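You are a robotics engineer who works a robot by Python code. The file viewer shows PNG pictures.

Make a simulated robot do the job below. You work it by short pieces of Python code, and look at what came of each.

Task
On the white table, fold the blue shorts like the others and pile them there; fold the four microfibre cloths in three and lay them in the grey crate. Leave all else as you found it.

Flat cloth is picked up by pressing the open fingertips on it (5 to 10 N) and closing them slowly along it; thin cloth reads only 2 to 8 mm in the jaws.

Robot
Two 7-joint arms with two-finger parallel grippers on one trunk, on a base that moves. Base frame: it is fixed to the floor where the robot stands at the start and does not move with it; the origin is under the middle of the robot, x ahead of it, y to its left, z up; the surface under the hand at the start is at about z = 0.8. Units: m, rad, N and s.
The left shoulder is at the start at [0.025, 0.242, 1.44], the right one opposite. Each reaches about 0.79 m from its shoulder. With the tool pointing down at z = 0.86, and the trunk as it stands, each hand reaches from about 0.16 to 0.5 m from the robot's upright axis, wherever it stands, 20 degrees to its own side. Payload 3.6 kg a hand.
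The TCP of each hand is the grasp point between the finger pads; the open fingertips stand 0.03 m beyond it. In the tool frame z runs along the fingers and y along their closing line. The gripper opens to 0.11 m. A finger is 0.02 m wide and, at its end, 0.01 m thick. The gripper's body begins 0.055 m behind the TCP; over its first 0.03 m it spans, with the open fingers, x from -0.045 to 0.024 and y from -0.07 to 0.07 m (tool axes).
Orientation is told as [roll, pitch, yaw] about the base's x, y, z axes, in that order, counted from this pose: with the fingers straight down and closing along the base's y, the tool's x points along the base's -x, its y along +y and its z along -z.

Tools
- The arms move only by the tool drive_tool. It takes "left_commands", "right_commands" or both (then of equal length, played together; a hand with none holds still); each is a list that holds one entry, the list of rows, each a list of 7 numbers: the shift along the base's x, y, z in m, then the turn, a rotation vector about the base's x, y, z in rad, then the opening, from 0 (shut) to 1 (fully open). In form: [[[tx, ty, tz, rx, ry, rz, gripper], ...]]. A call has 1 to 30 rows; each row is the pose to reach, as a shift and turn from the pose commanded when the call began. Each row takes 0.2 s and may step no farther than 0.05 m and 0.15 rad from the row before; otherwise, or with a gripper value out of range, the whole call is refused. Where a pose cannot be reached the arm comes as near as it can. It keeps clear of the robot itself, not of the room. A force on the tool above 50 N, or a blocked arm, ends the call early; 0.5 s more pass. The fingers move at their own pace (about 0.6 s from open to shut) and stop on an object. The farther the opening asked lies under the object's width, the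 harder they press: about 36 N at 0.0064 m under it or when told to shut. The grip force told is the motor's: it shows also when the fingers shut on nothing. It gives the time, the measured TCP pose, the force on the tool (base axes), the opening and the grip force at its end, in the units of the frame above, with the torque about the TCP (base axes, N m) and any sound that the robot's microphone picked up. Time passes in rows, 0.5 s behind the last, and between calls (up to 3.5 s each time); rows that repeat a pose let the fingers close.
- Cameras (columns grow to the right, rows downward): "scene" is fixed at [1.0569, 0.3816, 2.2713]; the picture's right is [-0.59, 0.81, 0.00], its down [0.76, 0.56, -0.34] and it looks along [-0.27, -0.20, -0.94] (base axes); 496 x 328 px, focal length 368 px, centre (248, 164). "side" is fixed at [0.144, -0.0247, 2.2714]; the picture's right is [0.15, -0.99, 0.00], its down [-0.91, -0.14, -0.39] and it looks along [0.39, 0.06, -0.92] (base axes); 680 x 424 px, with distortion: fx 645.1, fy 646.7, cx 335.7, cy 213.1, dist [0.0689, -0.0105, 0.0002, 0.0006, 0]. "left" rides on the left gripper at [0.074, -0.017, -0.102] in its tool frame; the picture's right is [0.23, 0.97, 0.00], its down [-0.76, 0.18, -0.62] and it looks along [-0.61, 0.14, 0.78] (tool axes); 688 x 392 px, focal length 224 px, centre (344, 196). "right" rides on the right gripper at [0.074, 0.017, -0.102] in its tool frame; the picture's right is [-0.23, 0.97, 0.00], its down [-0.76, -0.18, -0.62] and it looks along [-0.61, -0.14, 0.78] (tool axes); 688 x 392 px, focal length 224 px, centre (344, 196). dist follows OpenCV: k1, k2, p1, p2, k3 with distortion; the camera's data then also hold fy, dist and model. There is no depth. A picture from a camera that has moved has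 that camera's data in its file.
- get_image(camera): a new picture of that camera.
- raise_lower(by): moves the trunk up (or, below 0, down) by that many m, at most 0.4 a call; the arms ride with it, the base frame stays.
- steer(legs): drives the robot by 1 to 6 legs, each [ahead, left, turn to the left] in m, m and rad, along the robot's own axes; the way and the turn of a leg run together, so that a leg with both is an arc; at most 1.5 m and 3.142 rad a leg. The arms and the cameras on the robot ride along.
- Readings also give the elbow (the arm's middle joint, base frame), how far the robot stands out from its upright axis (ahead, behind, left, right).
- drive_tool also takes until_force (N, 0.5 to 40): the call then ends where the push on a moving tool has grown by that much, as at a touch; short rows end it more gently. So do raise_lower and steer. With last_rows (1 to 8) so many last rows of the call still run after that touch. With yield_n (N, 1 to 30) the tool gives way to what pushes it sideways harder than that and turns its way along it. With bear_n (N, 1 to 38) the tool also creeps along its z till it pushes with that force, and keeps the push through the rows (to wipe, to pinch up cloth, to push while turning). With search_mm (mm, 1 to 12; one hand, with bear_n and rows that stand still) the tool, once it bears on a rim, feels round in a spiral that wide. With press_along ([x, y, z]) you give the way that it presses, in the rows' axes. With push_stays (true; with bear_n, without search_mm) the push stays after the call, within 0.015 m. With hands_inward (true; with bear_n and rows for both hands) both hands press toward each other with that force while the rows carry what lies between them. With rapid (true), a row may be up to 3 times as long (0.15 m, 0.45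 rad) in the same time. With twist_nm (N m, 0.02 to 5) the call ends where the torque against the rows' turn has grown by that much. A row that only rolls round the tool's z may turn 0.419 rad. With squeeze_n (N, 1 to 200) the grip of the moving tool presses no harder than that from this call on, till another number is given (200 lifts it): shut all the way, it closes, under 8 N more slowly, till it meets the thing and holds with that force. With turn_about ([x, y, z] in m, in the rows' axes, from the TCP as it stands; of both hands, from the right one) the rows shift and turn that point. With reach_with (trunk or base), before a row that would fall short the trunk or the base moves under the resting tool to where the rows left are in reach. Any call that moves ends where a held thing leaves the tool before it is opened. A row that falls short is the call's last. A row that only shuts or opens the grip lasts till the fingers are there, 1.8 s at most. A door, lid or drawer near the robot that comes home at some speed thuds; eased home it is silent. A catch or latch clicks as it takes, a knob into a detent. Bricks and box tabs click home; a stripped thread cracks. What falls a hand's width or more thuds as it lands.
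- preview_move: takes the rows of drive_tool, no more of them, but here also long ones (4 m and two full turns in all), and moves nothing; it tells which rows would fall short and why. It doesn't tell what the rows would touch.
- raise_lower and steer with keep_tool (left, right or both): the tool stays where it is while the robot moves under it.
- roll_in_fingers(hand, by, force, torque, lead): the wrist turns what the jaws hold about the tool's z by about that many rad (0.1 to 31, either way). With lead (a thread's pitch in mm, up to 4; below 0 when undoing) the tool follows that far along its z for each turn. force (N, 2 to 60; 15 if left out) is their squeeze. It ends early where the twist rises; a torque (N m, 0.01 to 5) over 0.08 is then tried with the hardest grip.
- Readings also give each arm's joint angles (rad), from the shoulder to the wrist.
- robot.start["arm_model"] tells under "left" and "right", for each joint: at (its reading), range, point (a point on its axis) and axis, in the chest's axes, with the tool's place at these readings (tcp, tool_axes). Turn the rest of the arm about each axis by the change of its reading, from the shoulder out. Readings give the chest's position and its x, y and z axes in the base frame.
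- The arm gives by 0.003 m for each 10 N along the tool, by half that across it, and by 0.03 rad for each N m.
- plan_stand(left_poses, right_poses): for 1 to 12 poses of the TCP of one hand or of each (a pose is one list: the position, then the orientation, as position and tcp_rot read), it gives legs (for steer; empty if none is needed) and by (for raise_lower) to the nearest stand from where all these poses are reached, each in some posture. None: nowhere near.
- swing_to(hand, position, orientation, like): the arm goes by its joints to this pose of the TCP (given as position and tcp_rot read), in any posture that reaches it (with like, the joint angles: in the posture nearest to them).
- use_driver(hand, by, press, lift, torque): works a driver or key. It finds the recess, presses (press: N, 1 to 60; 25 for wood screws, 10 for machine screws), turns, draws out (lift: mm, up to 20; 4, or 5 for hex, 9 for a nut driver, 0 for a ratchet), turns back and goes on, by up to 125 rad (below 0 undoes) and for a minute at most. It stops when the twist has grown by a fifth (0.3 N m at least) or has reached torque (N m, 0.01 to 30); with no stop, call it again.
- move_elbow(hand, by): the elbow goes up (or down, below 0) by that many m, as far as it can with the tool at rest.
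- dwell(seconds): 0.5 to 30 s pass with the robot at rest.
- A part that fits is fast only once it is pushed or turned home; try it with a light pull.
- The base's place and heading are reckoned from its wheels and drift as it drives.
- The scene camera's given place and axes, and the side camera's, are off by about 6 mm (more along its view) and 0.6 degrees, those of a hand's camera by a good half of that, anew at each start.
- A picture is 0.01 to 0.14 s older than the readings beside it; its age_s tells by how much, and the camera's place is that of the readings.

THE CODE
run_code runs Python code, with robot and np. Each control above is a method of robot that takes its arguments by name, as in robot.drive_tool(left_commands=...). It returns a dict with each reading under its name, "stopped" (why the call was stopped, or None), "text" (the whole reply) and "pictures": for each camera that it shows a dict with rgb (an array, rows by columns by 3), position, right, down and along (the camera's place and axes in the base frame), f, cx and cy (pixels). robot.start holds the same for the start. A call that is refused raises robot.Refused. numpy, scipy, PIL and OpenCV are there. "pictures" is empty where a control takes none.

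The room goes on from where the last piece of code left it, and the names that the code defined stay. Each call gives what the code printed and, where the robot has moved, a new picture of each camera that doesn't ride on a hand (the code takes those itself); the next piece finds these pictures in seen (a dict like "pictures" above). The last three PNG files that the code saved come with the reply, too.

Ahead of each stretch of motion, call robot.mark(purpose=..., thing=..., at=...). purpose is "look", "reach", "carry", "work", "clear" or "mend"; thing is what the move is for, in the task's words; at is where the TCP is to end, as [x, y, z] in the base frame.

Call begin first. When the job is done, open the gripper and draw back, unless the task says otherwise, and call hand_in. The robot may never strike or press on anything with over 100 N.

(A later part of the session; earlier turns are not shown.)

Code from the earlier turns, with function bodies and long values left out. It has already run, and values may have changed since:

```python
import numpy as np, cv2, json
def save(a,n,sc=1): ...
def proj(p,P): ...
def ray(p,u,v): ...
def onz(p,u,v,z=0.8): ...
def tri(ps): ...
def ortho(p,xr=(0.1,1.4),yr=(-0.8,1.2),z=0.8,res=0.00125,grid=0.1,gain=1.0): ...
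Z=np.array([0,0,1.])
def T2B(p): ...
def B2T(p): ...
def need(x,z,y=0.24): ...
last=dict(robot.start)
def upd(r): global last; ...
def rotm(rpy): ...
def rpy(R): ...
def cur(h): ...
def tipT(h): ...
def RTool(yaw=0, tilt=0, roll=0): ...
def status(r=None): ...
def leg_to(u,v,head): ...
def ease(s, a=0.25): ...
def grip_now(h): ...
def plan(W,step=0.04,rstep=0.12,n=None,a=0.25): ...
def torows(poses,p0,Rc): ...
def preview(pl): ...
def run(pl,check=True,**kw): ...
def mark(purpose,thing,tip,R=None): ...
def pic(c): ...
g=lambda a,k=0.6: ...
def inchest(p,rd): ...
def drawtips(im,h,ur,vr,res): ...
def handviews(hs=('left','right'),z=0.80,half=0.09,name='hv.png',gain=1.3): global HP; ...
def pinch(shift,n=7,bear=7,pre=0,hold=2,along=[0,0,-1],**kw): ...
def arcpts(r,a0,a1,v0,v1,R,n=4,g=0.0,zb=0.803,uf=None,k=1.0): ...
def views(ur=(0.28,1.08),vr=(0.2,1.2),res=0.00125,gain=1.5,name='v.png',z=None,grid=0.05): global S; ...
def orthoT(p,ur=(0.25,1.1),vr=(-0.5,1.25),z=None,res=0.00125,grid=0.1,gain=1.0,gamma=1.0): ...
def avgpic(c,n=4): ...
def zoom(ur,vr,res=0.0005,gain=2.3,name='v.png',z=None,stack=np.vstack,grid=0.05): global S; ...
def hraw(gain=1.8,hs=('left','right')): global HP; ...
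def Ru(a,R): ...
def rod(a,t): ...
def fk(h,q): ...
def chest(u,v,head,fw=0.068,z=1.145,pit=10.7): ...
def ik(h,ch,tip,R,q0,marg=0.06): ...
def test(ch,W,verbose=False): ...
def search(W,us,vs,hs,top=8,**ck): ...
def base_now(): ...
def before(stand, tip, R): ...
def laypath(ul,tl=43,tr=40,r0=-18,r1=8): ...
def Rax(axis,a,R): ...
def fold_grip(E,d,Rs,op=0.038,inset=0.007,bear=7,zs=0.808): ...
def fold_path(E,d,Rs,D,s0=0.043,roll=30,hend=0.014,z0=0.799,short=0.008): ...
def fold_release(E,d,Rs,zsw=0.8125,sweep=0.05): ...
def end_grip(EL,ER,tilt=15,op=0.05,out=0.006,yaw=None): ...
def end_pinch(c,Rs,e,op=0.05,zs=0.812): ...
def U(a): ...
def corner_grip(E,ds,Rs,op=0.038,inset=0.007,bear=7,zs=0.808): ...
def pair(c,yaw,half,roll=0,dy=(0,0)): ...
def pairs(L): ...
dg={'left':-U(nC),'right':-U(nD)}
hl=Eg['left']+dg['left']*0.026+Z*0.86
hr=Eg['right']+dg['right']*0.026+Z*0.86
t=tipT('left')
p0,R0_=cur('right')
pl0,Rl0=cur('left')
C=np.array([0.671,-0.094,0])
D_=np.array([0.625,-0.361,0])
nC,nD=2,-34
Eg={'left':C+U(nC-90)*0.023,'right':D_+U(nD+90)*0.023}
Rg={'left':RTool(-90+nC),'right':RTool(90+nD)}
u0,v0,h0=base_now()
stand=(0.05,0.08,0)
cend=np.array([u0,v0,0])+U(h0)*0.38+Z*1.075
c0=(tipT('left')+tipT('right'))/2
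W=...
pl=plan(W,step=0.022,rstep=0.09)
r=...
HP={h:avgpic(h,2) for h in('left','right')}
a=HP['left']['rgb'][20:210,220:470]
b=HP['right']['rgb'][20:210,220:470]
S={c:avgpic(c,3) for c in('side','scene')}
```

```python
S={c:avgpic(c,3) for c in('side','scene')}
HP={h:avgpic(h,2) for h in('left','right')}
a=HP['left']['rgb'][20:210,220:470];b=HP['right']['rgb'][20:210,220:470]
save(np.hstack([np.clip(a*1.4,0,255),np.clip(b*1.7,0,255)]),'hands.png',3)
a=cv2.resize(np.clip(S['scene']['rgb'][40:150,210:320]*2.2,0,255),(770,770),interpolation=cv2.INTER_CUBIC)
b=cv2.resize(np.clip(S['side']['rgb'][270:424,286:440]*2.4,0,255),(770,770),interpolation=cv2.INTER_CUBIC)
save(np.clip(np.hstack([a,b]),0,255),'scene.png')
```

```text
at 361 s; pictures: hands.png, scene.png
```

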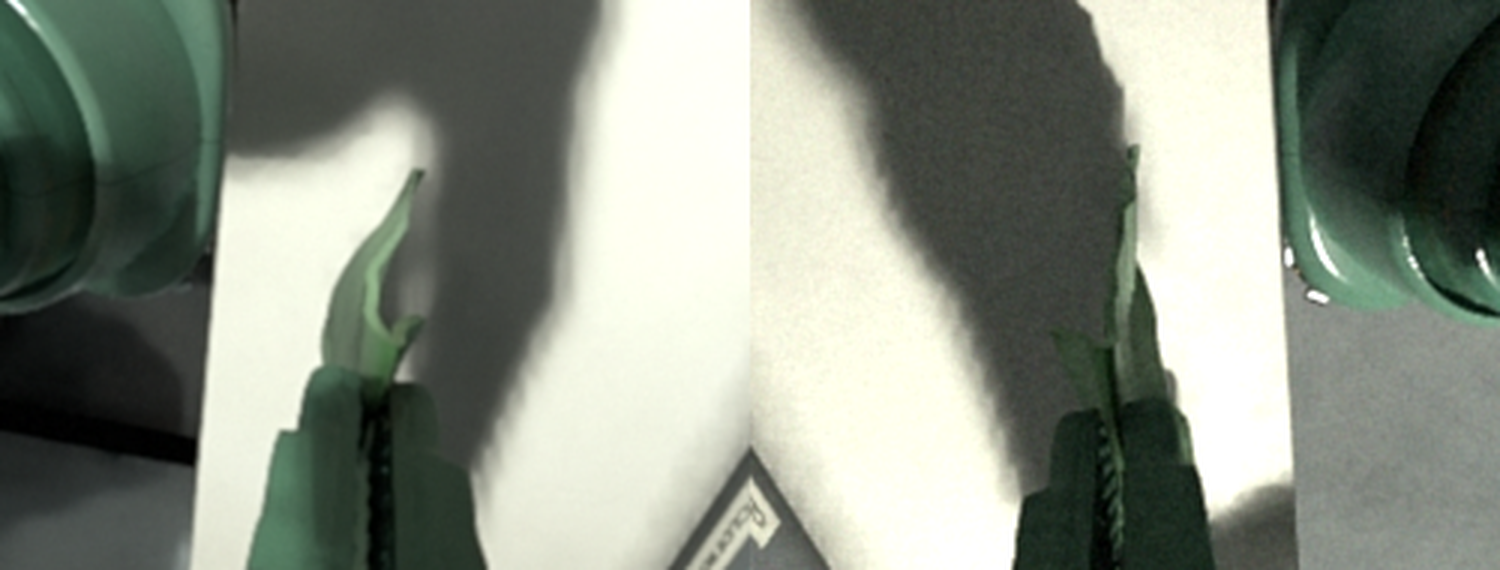

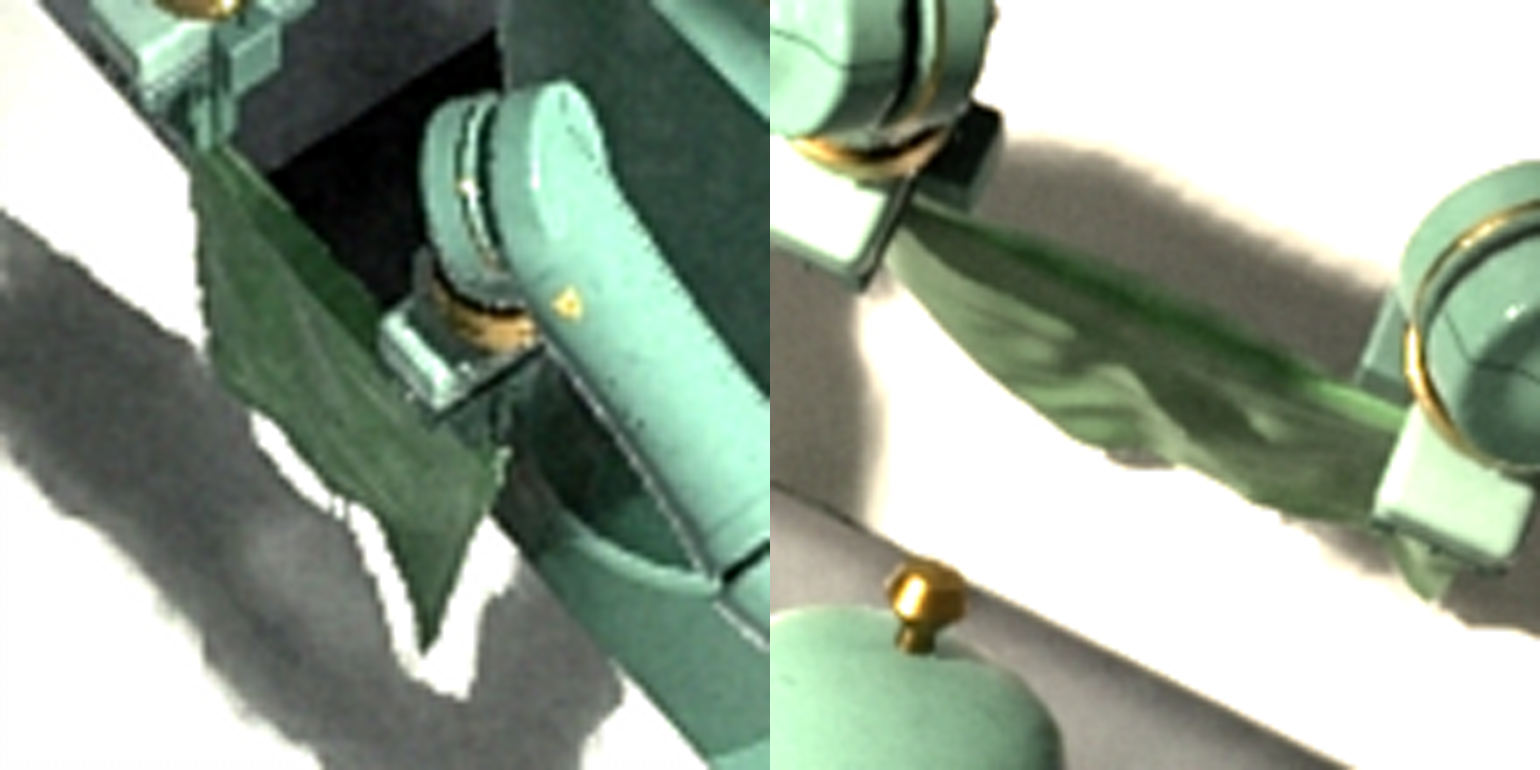

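```python
mark('work','green cloth',(0.63,0.078,0.857))
W=pairs([((0.424,0.078,1.048),0,0.1158),((0.452,0.078,1.027),0,0.116),((0.505,0.078,0.987),0,0.116),((0.572,0.078,0.917),0,0.116),((0.630,0.078,0.857),0,0.116)])
r=run(plan(W,step=0.017,rstep=0.09))
status()
HP={h:avgpic(h,2) for h in('left','right')}
save(np.hstack([orthoT(HP[h],(0.36,0.72),(-0.12,0.28),z=0.799,res=0.0006,grid=0.02,gain=1.4) for h in HP]),'hv.png')
zoom((0.35,0.72),(-0.13,0.29),res=0.0006,gain=1.7,z=0.80,stack=np.hstack)
```

```text
left tipT [0.6309 0.1942 0.8561] ypr [-90.   -0.2  -0.1] w 0.0045 gf 5.4 F [-0.2, -0.4, 0.1] elbowT [0.424 0.39  1.029] q [1.335, 0.307, -1.073, 1.311, 1.88, -2.243, 0.084]
right tipT [ 0.6303 -0.0384  0.8564] ypr [90.1  0.1  0.1] w 0.0039 gf 36.1 F [0.7, 0.4, 0.1] elbowT [ 0.43  -0.248  1.07 ] q [1.497, 0.363, -1.351, 1.307, 1.958, -1.986, -0.014]
t 365.5 stopped None baseT [0.048 0.081] head -0.2 chestT [0.12  0.08  1.145] chest z [ 0.188 -0.001  0.982] trunk [-0.258, 0.505] out [0.64, 0.32, 0.39, 0.4]
at 366 s; pictures: scene, side, hv.png, v.png
```

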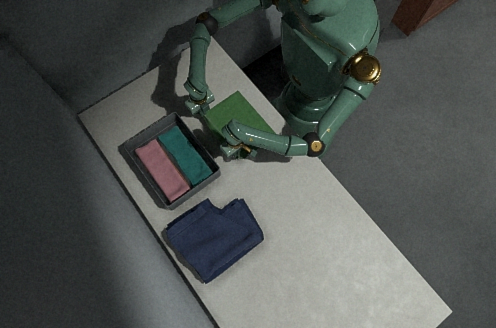

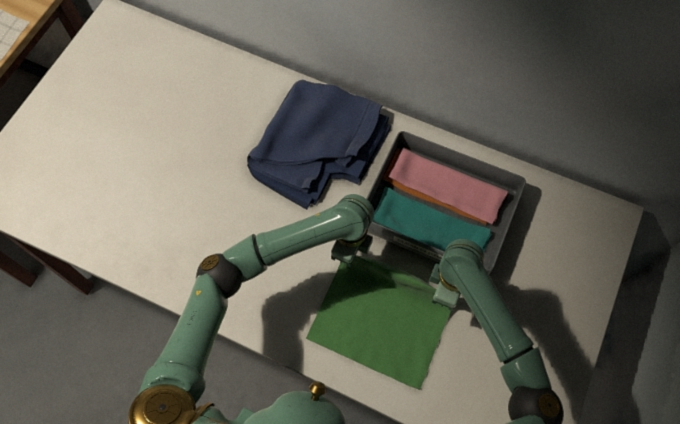

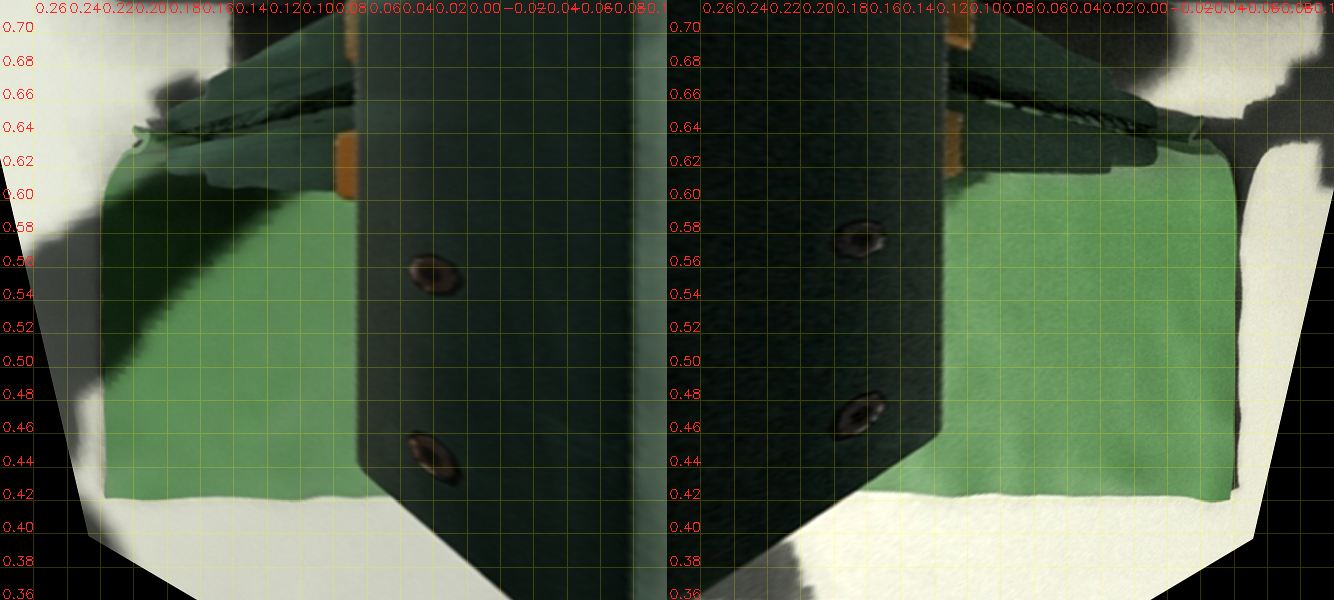

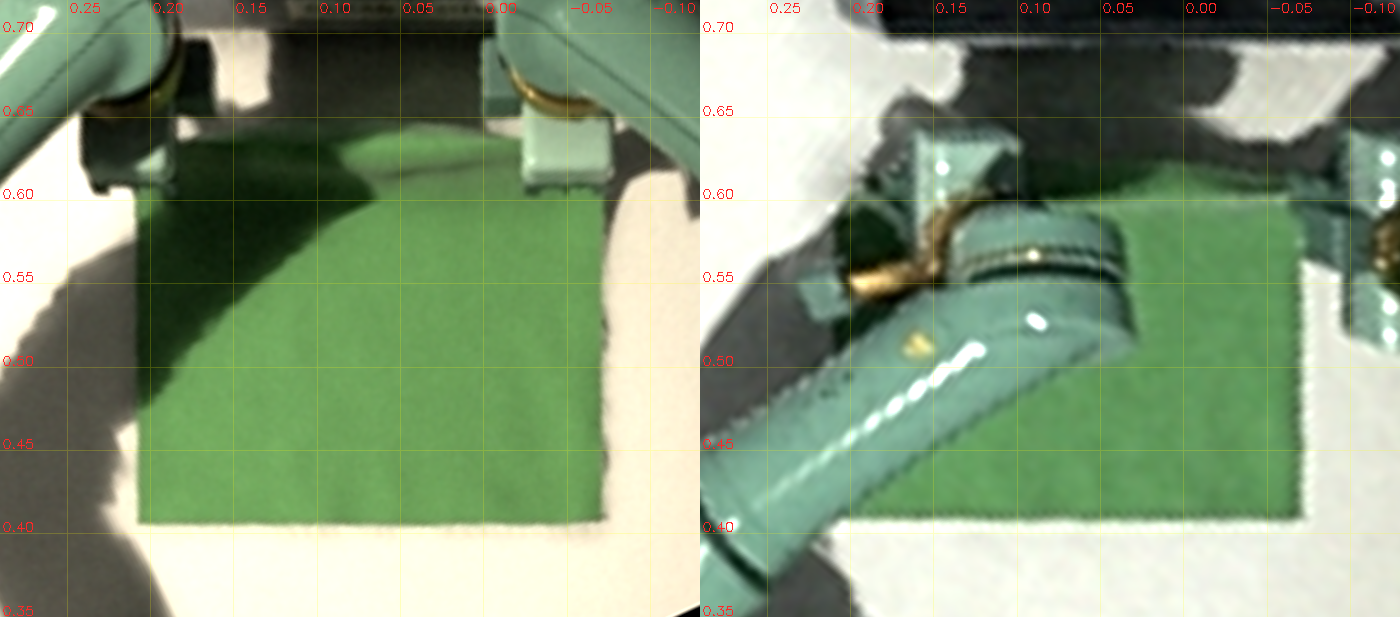

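```python
Rs={'left':RTool(-90),'right':RTool(90)}
E={'left':(0.702,0.1945),'right':(0.703,-0.0375)}
d=(-1.,0.)
W=fold_path(E,d,Rs,0.183);W={h:w[1:] for h,w in W.items()}
print({h:[w[0].round(3) for w in W[h]] for h in W})
r=run(plan(W,step=0.014,rstep=0.1))
status()
handviews(z=0.802,half=0.12,gain=1.5)
```

```text
{'left': [array([0.608, 0.194, 0.852]), array([0.57 , 0.194, 0.813])], 'right': [array([ 0.609, -0.038,  0.852]), array([ 0.571, -0.038,  0.813])]}
left tipT [0.5694 0.1939 0.8139] ypr [-90.3  -0.   30. ] w 0.0045 gf 5.1 F [0.3, -0.6, -0.3] elbowT [0.35  0.458 0.954] q [0.986, 0.539, -1.143, 2.018, 1.122, -1.986, 0.271]
right tipT [ 0.5705 -0.0373  0.8135] ypr [ 90.1   0.1 -30. ] w 0.0036 gf 35.4 F [0.1, -0.1, 0.3] elbowT [ 0.379 -0.316  1.015] q [1.267, 0.6, -1.468, 2.007, 1.168, -1.782, 0.382]
t 367.8 stopped None baseT [0.048 0.081] head -0.2 chestT [0.119 0.08  1.145] chest z [ 0.188 -0.001  0.982] trunk [-0.258, 0.505] out [0.53, 0.32, 0.45, 0.46]
at 368 s; pictures: scene, side, hv.png
```

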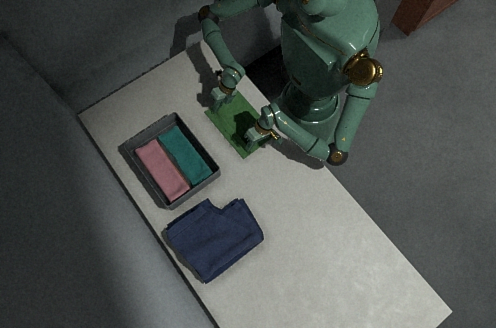

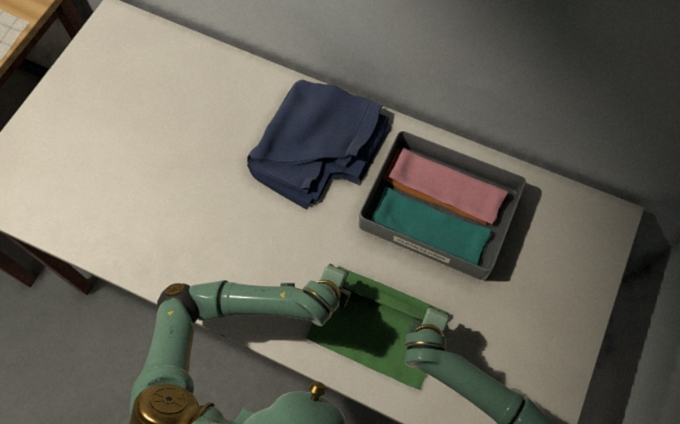

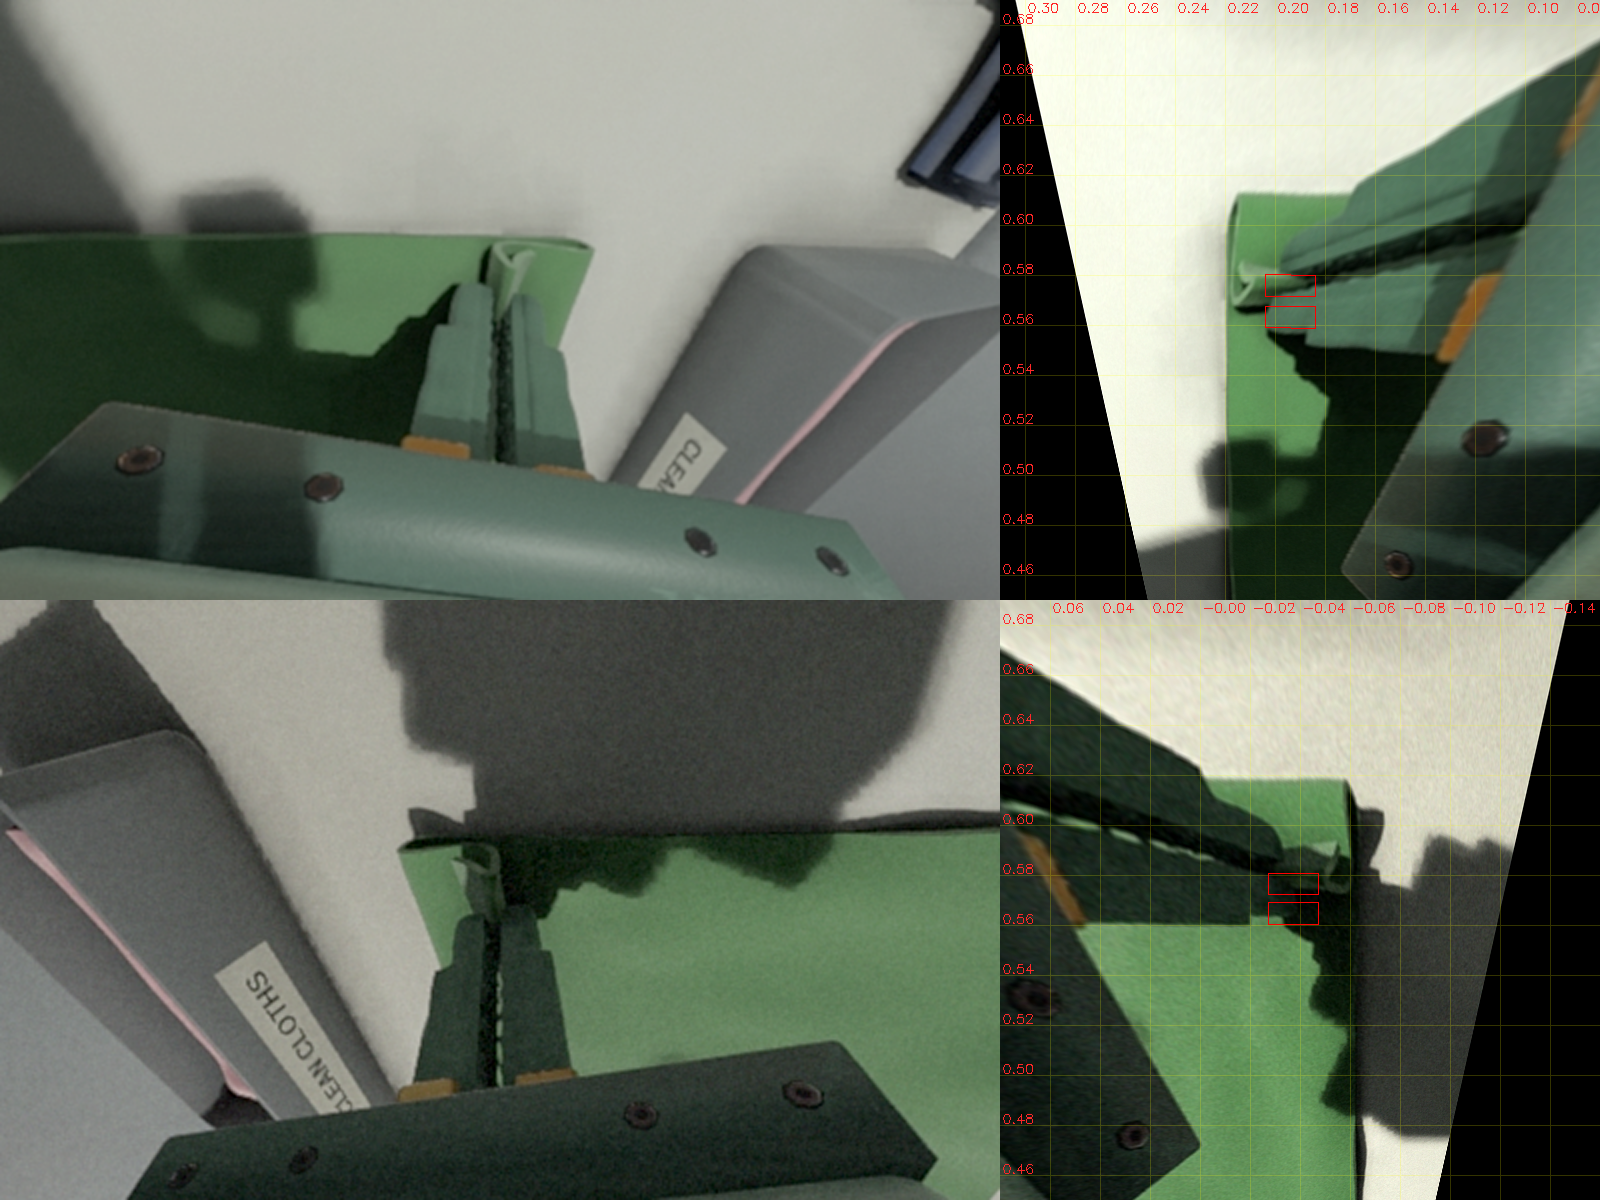

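```python
W=fold_release(E,d,Rs,zsw=0.8115)
for h in W: W[h].append((np.array([0.451,E[h][1],0.838]),Rs[h],0.38))
r=run(plan(W,step=0.013,rstep=0.1))
status()
handviews(z=0.80,half=0.12,gain=1.5)
zoom((0.35,0.72),(-0.13,0.29),res=0.0006,gain=1.7,z=0.80,stack=np.hstack)
```

```text
left tipT [0.4511 0.1949 0.8375] ypr [-89.7  -0.    0. ] w 0.0426 gf 0.0 F [0.0, -0.1, -0.2] elbowT [0.38  0.472 1.007] q [1.216, 0.592, -1.257, 2.115, 1.981, -2.238, 0.651]
right tipT [ 0.4511 -0.0374  0.8376] ypr [89.8 -0.3 -0.1] w 0.0411 gf 0.0 F [-0.1, 0.0, -0.2] elbowT [ 0.396 -0.32   1.061] q [1.454, 0.62, -1.52, 2.11, 1.922, -1.943, 0.541]
t 371.4 stopped None baseT [0.048 0.081] head -0.2 chestT [0.119 0.08  1.145] chest z [ 0.188 -0.001  0.982] trunk [-0.258, 0.505] out [0.46, 0.32, 0.46, 0.46]
at 371 s; pictures: scene, side, hv.png, v.png
```

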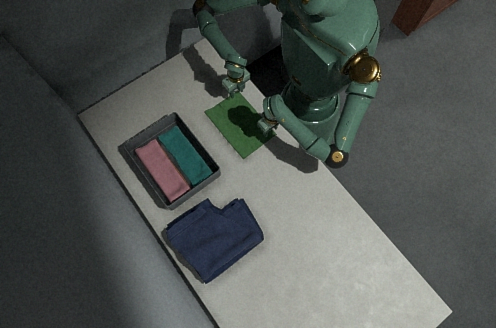

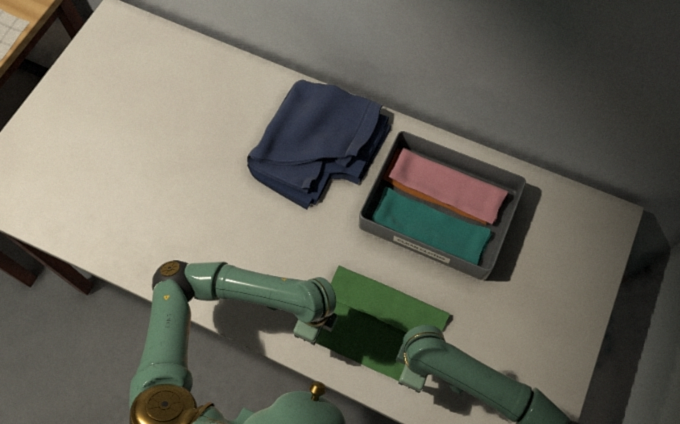

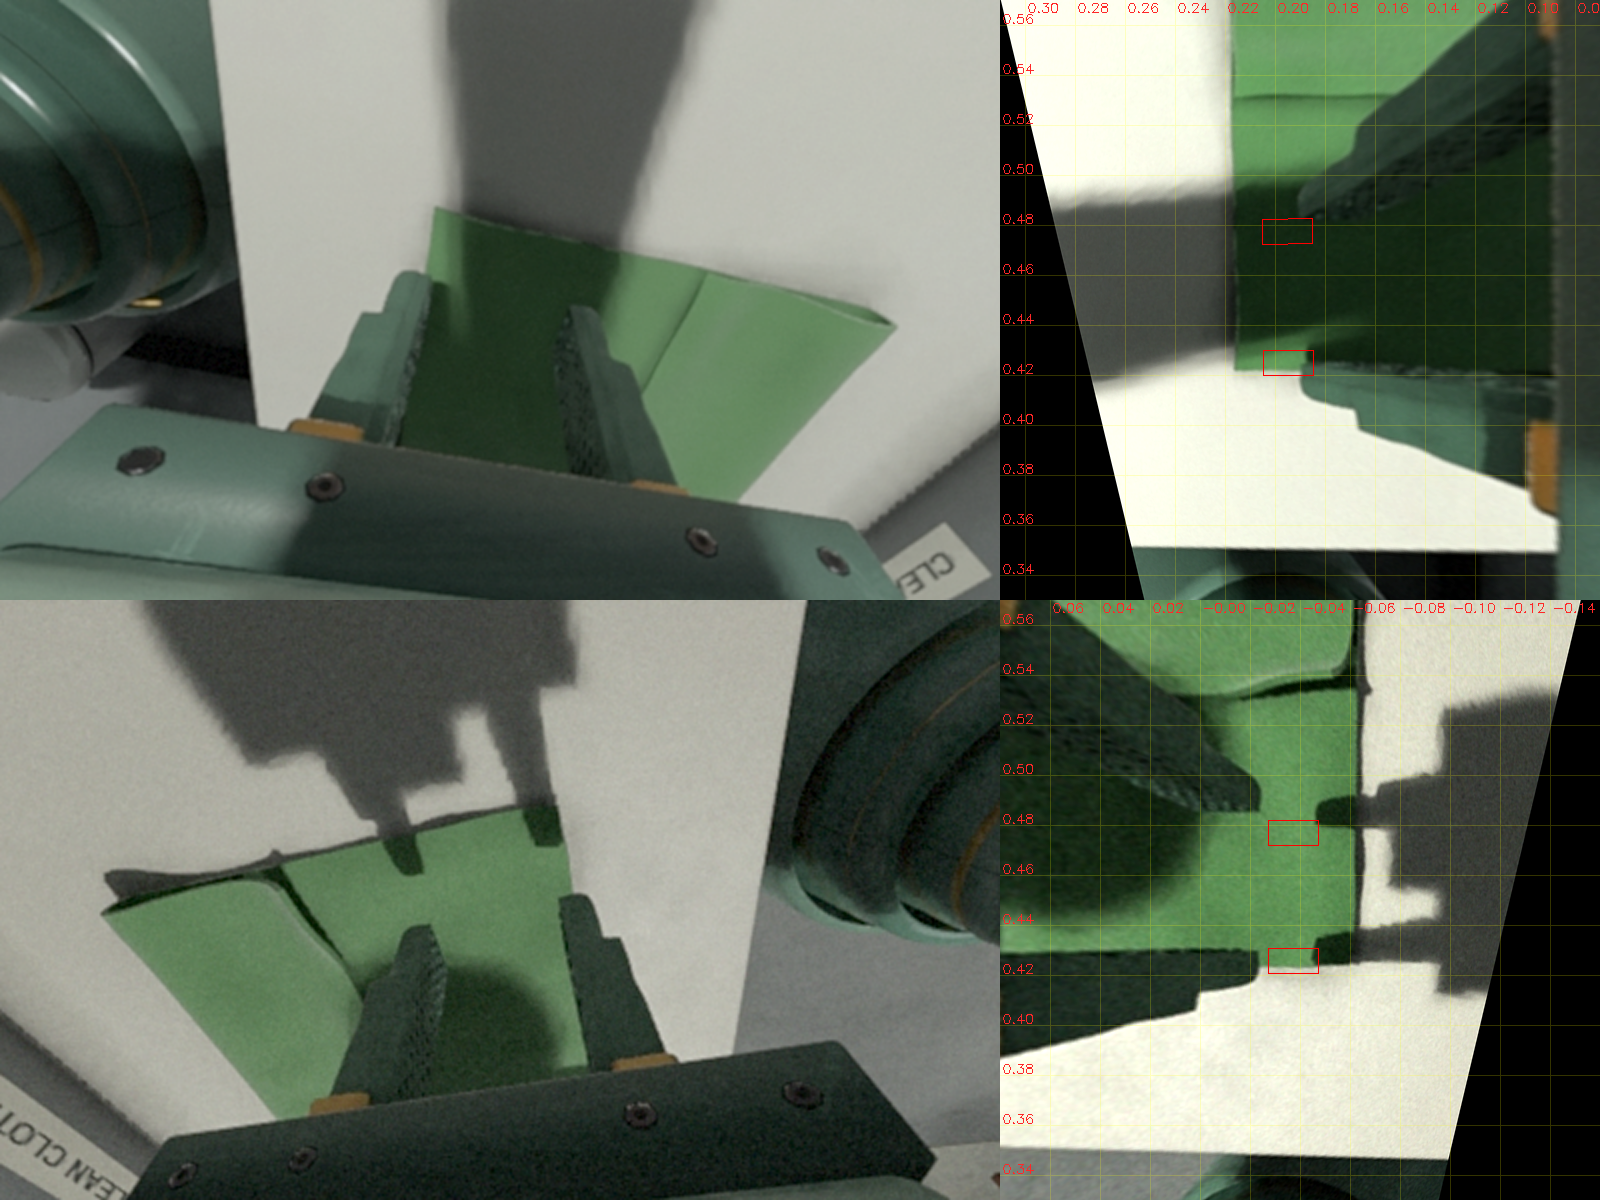

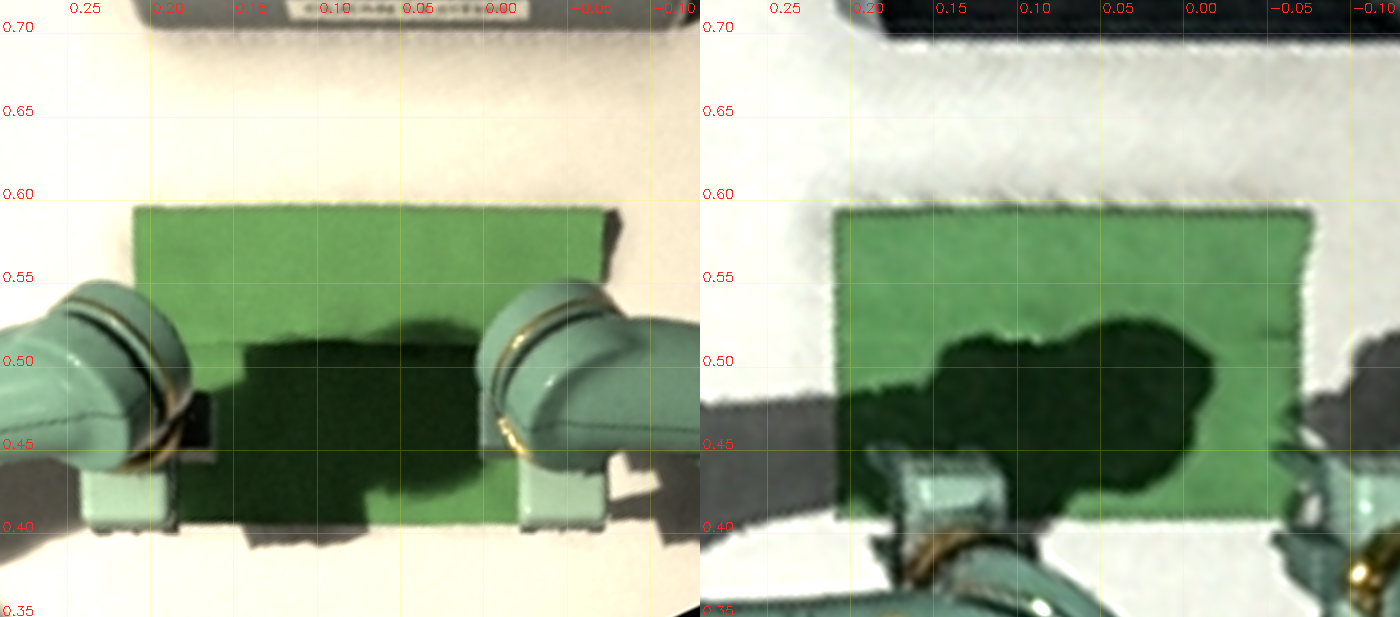

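```python
mark('reach','green cloth',(0.46,0.078,0.80))
E={'left':(0.422,0.193),'right':(0.424,-0.038)}
d=(1.,0.)
r=fold_grip(E,d,Rs,zs=0.809)
if r and min(last[h+'_width'] for h in E)>0.002:
    mark('work','green cloth',(0.57,0.078,0.818))
    r=run(plan(fold_path(E,d,Rs,0.197,hend=0.019),step=0.018,rstep=0.1))
status()
handviews(z=0.805,half=0.12,gain=1.5)
```

```text
{'left': (0.006, 5.5, np.float64(0.7981)), 'right': (0.0078, 13.9, np.float64(0.7995))} []
left tipT [0.5685 0.1928 0.8149] ypr [-89.9  -0.1 -29.9] w 0.0036 gf 36.4 F [-0.3, -0.4, -0.2] elbowT [0.433 0.345 1.035] q [1.382, 0.169, -1.248, 0.864, 2.431, -2.492, 0.11]
right tipT [ 0.5714 -0.0383  0.815 ] ypr [90.1 -0.  30.1] w 0.0057 gf 6.1 F [0.1, 0.4, 0.5] elbowT [ 0.438 -0.187  1.06 ] q [1.492, 0.169, -1.511, 0.819, 2.522, -2.295, -0.068]
t 378.8 stopped None baseT [0.048 0.081] head -0.2 chestT [0.119 0.08  1.145] chest z [ 0.188 -0.001  0.982] trunk [-0.258, 0.505] out [0.68, 0.32, 0.34, 0.33]
at 379 s; pictures: scene, side, hv.png
```

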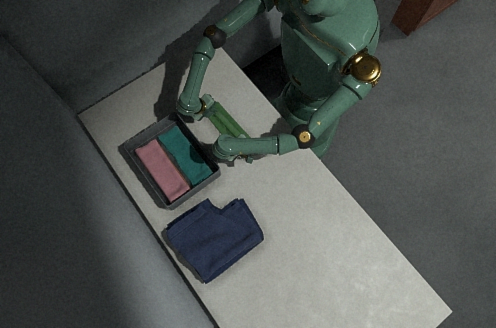

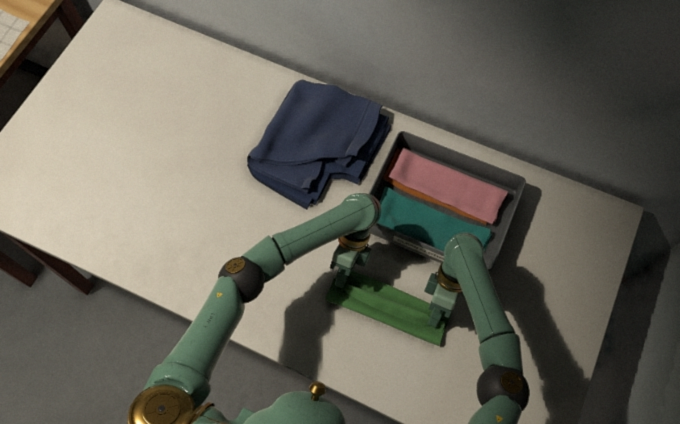

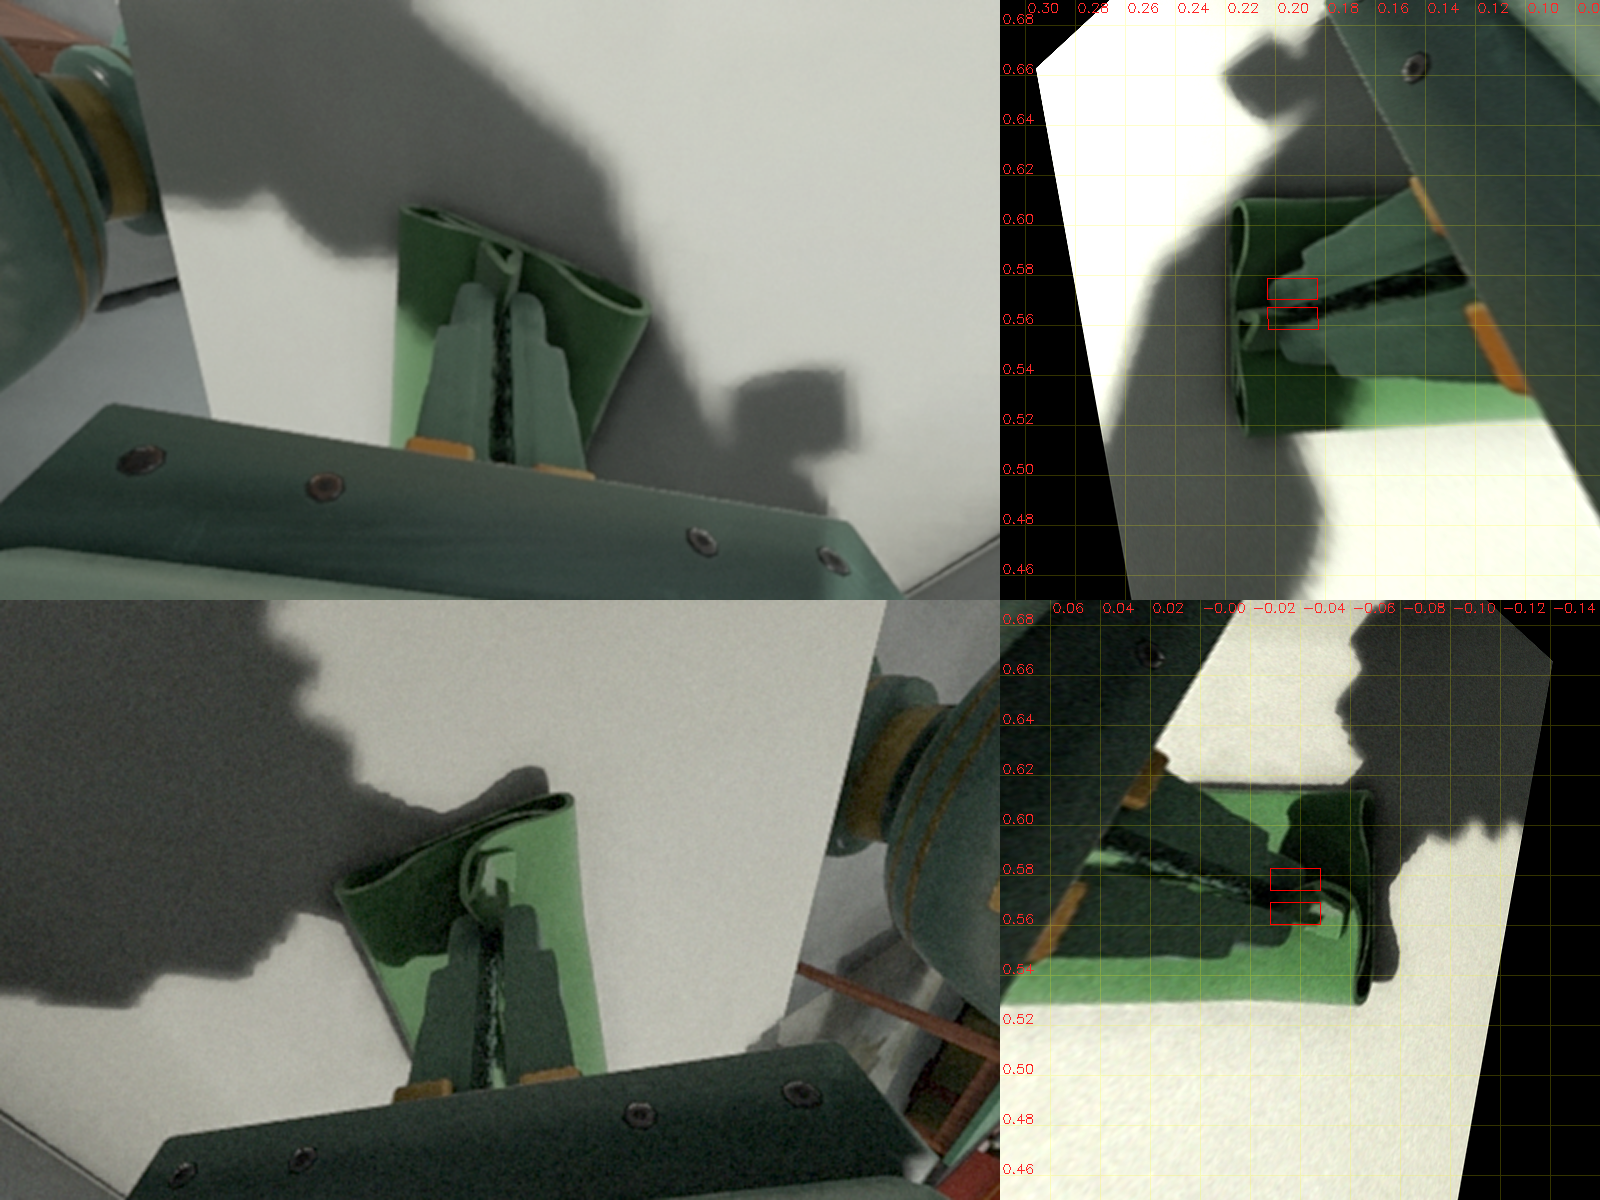

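```python
W=fold_release(E,d,Rs,zsw=0.815,sweep=0.047)
W['right']=[(p-[0.004,0,0],R,g) for p,R,g in W['right']]
r=run(plan(W,step=0.013,rstep=0.1))
status()
handviews(z=0.805,half=0.13,gain=1.5)
zoom((0.42,0.72),(-0.13,0.29),res=0.0006,gain=1.7,z=0.805,stack=np.hstack)
```

```text
left tipT [0.6362 0.1928 0.8144] ypr [-90.3  -0.3  -0.1] w 0.0477 gf 0.1 F [0.0, -0.1, -0.3] elbowT [0.418 0.382 1.011] q [1.276, 0.278, -1.082, 1.23, 1.742, -2.121, -0.045]
right tipT [ 0.6349 -0.0378  0.8147] ypr [90.2  0.2 -0.2] w 0.0486 gf 0.0 F [-0.1, -0.1, 0.1] elbowT [ 0.428 -0.241  1.053] q [1.449, 0.344, -1.396, 1.243, 1.862, -1.857, -0.112]
t 381.2 stopped None baseT [0.048 0.081] head -0.2 chestT [0.119 0.08  1.145] chest z [ 0.188 -0.001  0.982] trunk [-0.258, 0.505] out [0.64, 0.32, 0.38, 0.39]
at 381 s; pictures: scene, side, hv.png, v.png
```

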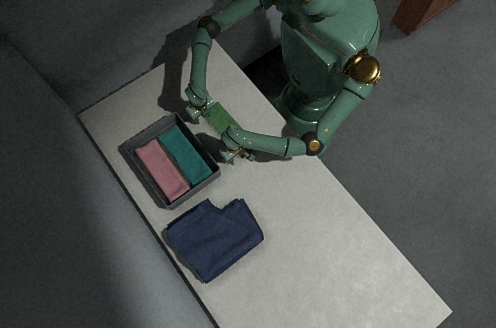

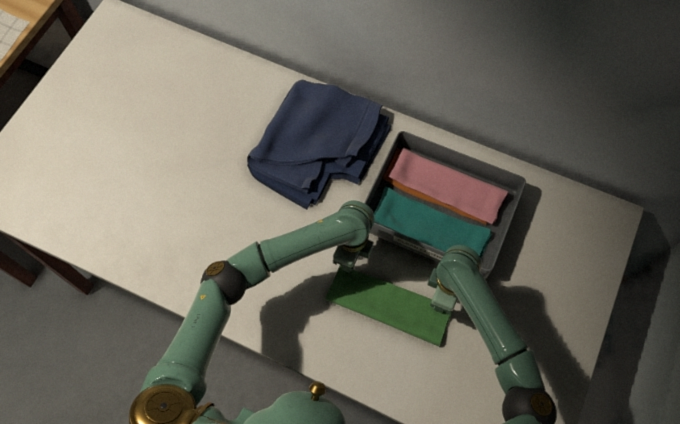

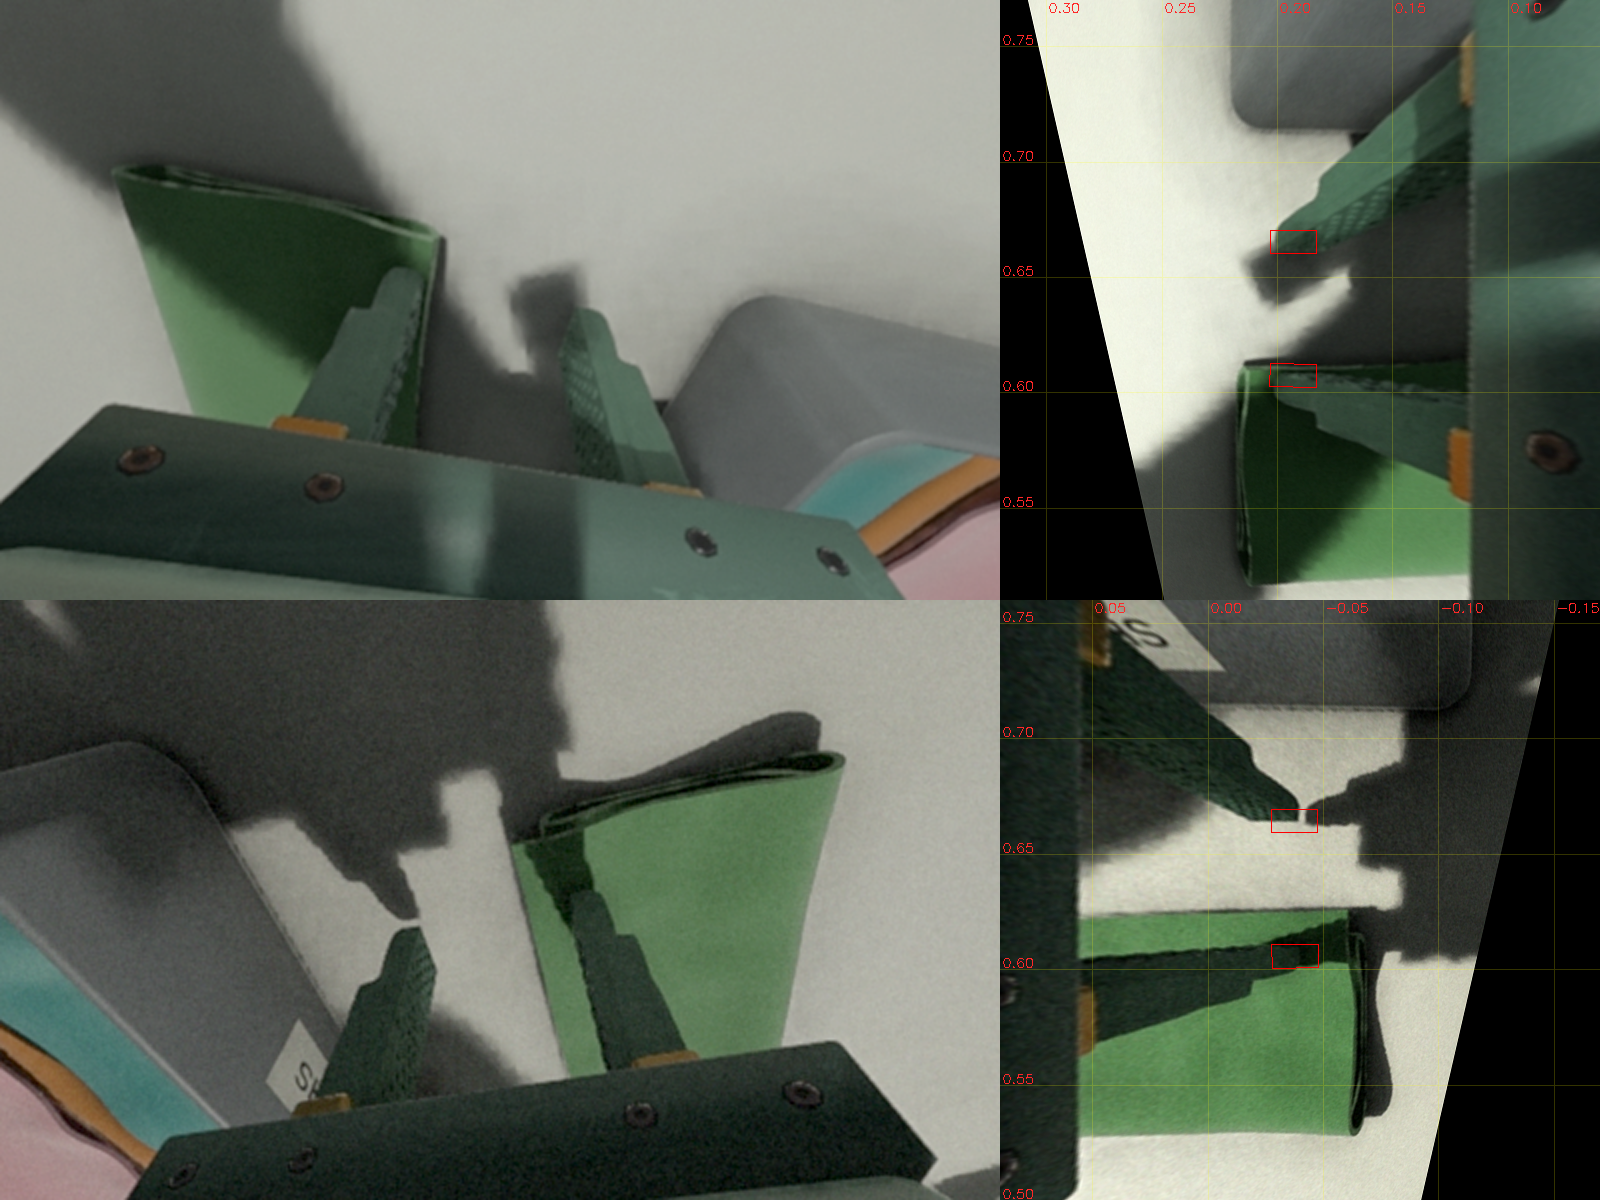

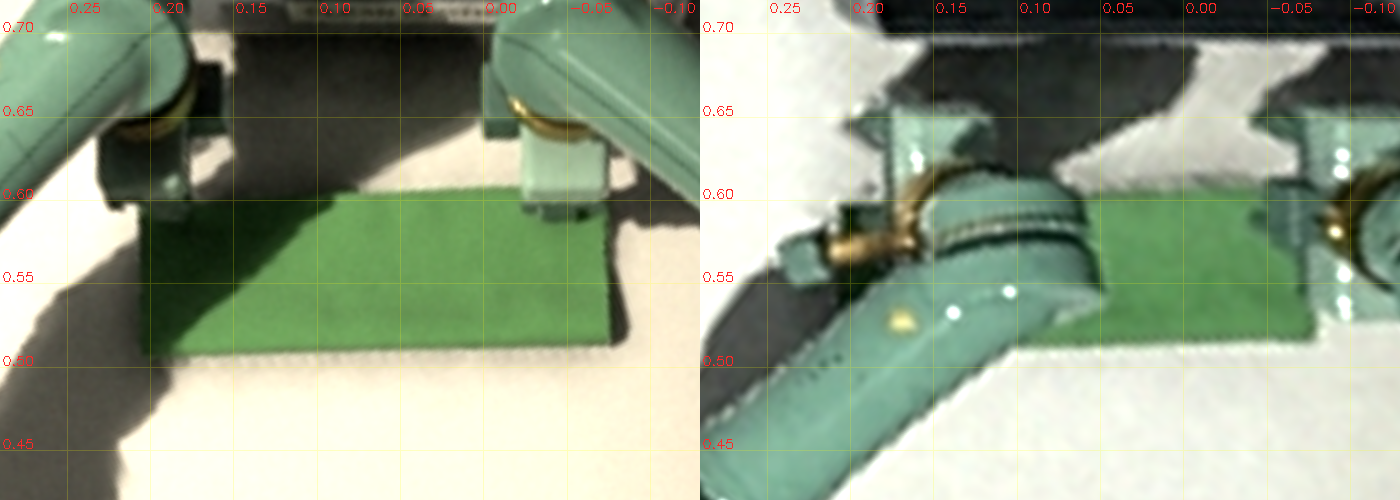

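```python
c,Rs2,e=end_grip((0.565,0.213),(0.574,-0.069))
mark('reach','green cloth',(0.576,0.072,0.81),RTool(0,15,0))
W={h:[(tipT(h)+[-0.002,0,0.028],RTool(-82*s),0.45),(c[h]+Z*0.845,Rs2[h],0.455)] for h,s in(('left',1),('right',-1))}
r=run(plan(W,step=0.02,rstep=0.13))
status()
handviews(z=0.80,half=0.09,gain=1.5)
```

```text
left tipT [0.5709 0.1949 0.8448] ypr [ 2.2 15.2 -4.9] w 0.0507 gf 0.0 F [0.1, -0.1, -0.3] elbowT [0.383 0.465 1.006] q [1.208, 0.567, -1.164, 1.897, 1.585, -1.972, 1.838]
right tipT [ 0.5789 -0.0508  0.8441] ypr [ 1.5 14.8  5. ] w 0.0486 gf 0.1 F [-0.2, -0.2, 0.0] elbowT [ 0.393 -0.33   1.073] q [1.494, 0.653, -1.51, 1.864, 1.616, -1.621, 1.677]
t 384.8 stopped None baseT [0.048 0.081] head -0.2 chestT [0.119 0.08  1.145] chest z [ 0.188 -0.001  0.982] trunk [-0.258, 0.505] out [0.55, 0.32, 0.46, 0.47]
at 385 s; pictures: scene, side, hv.png
```

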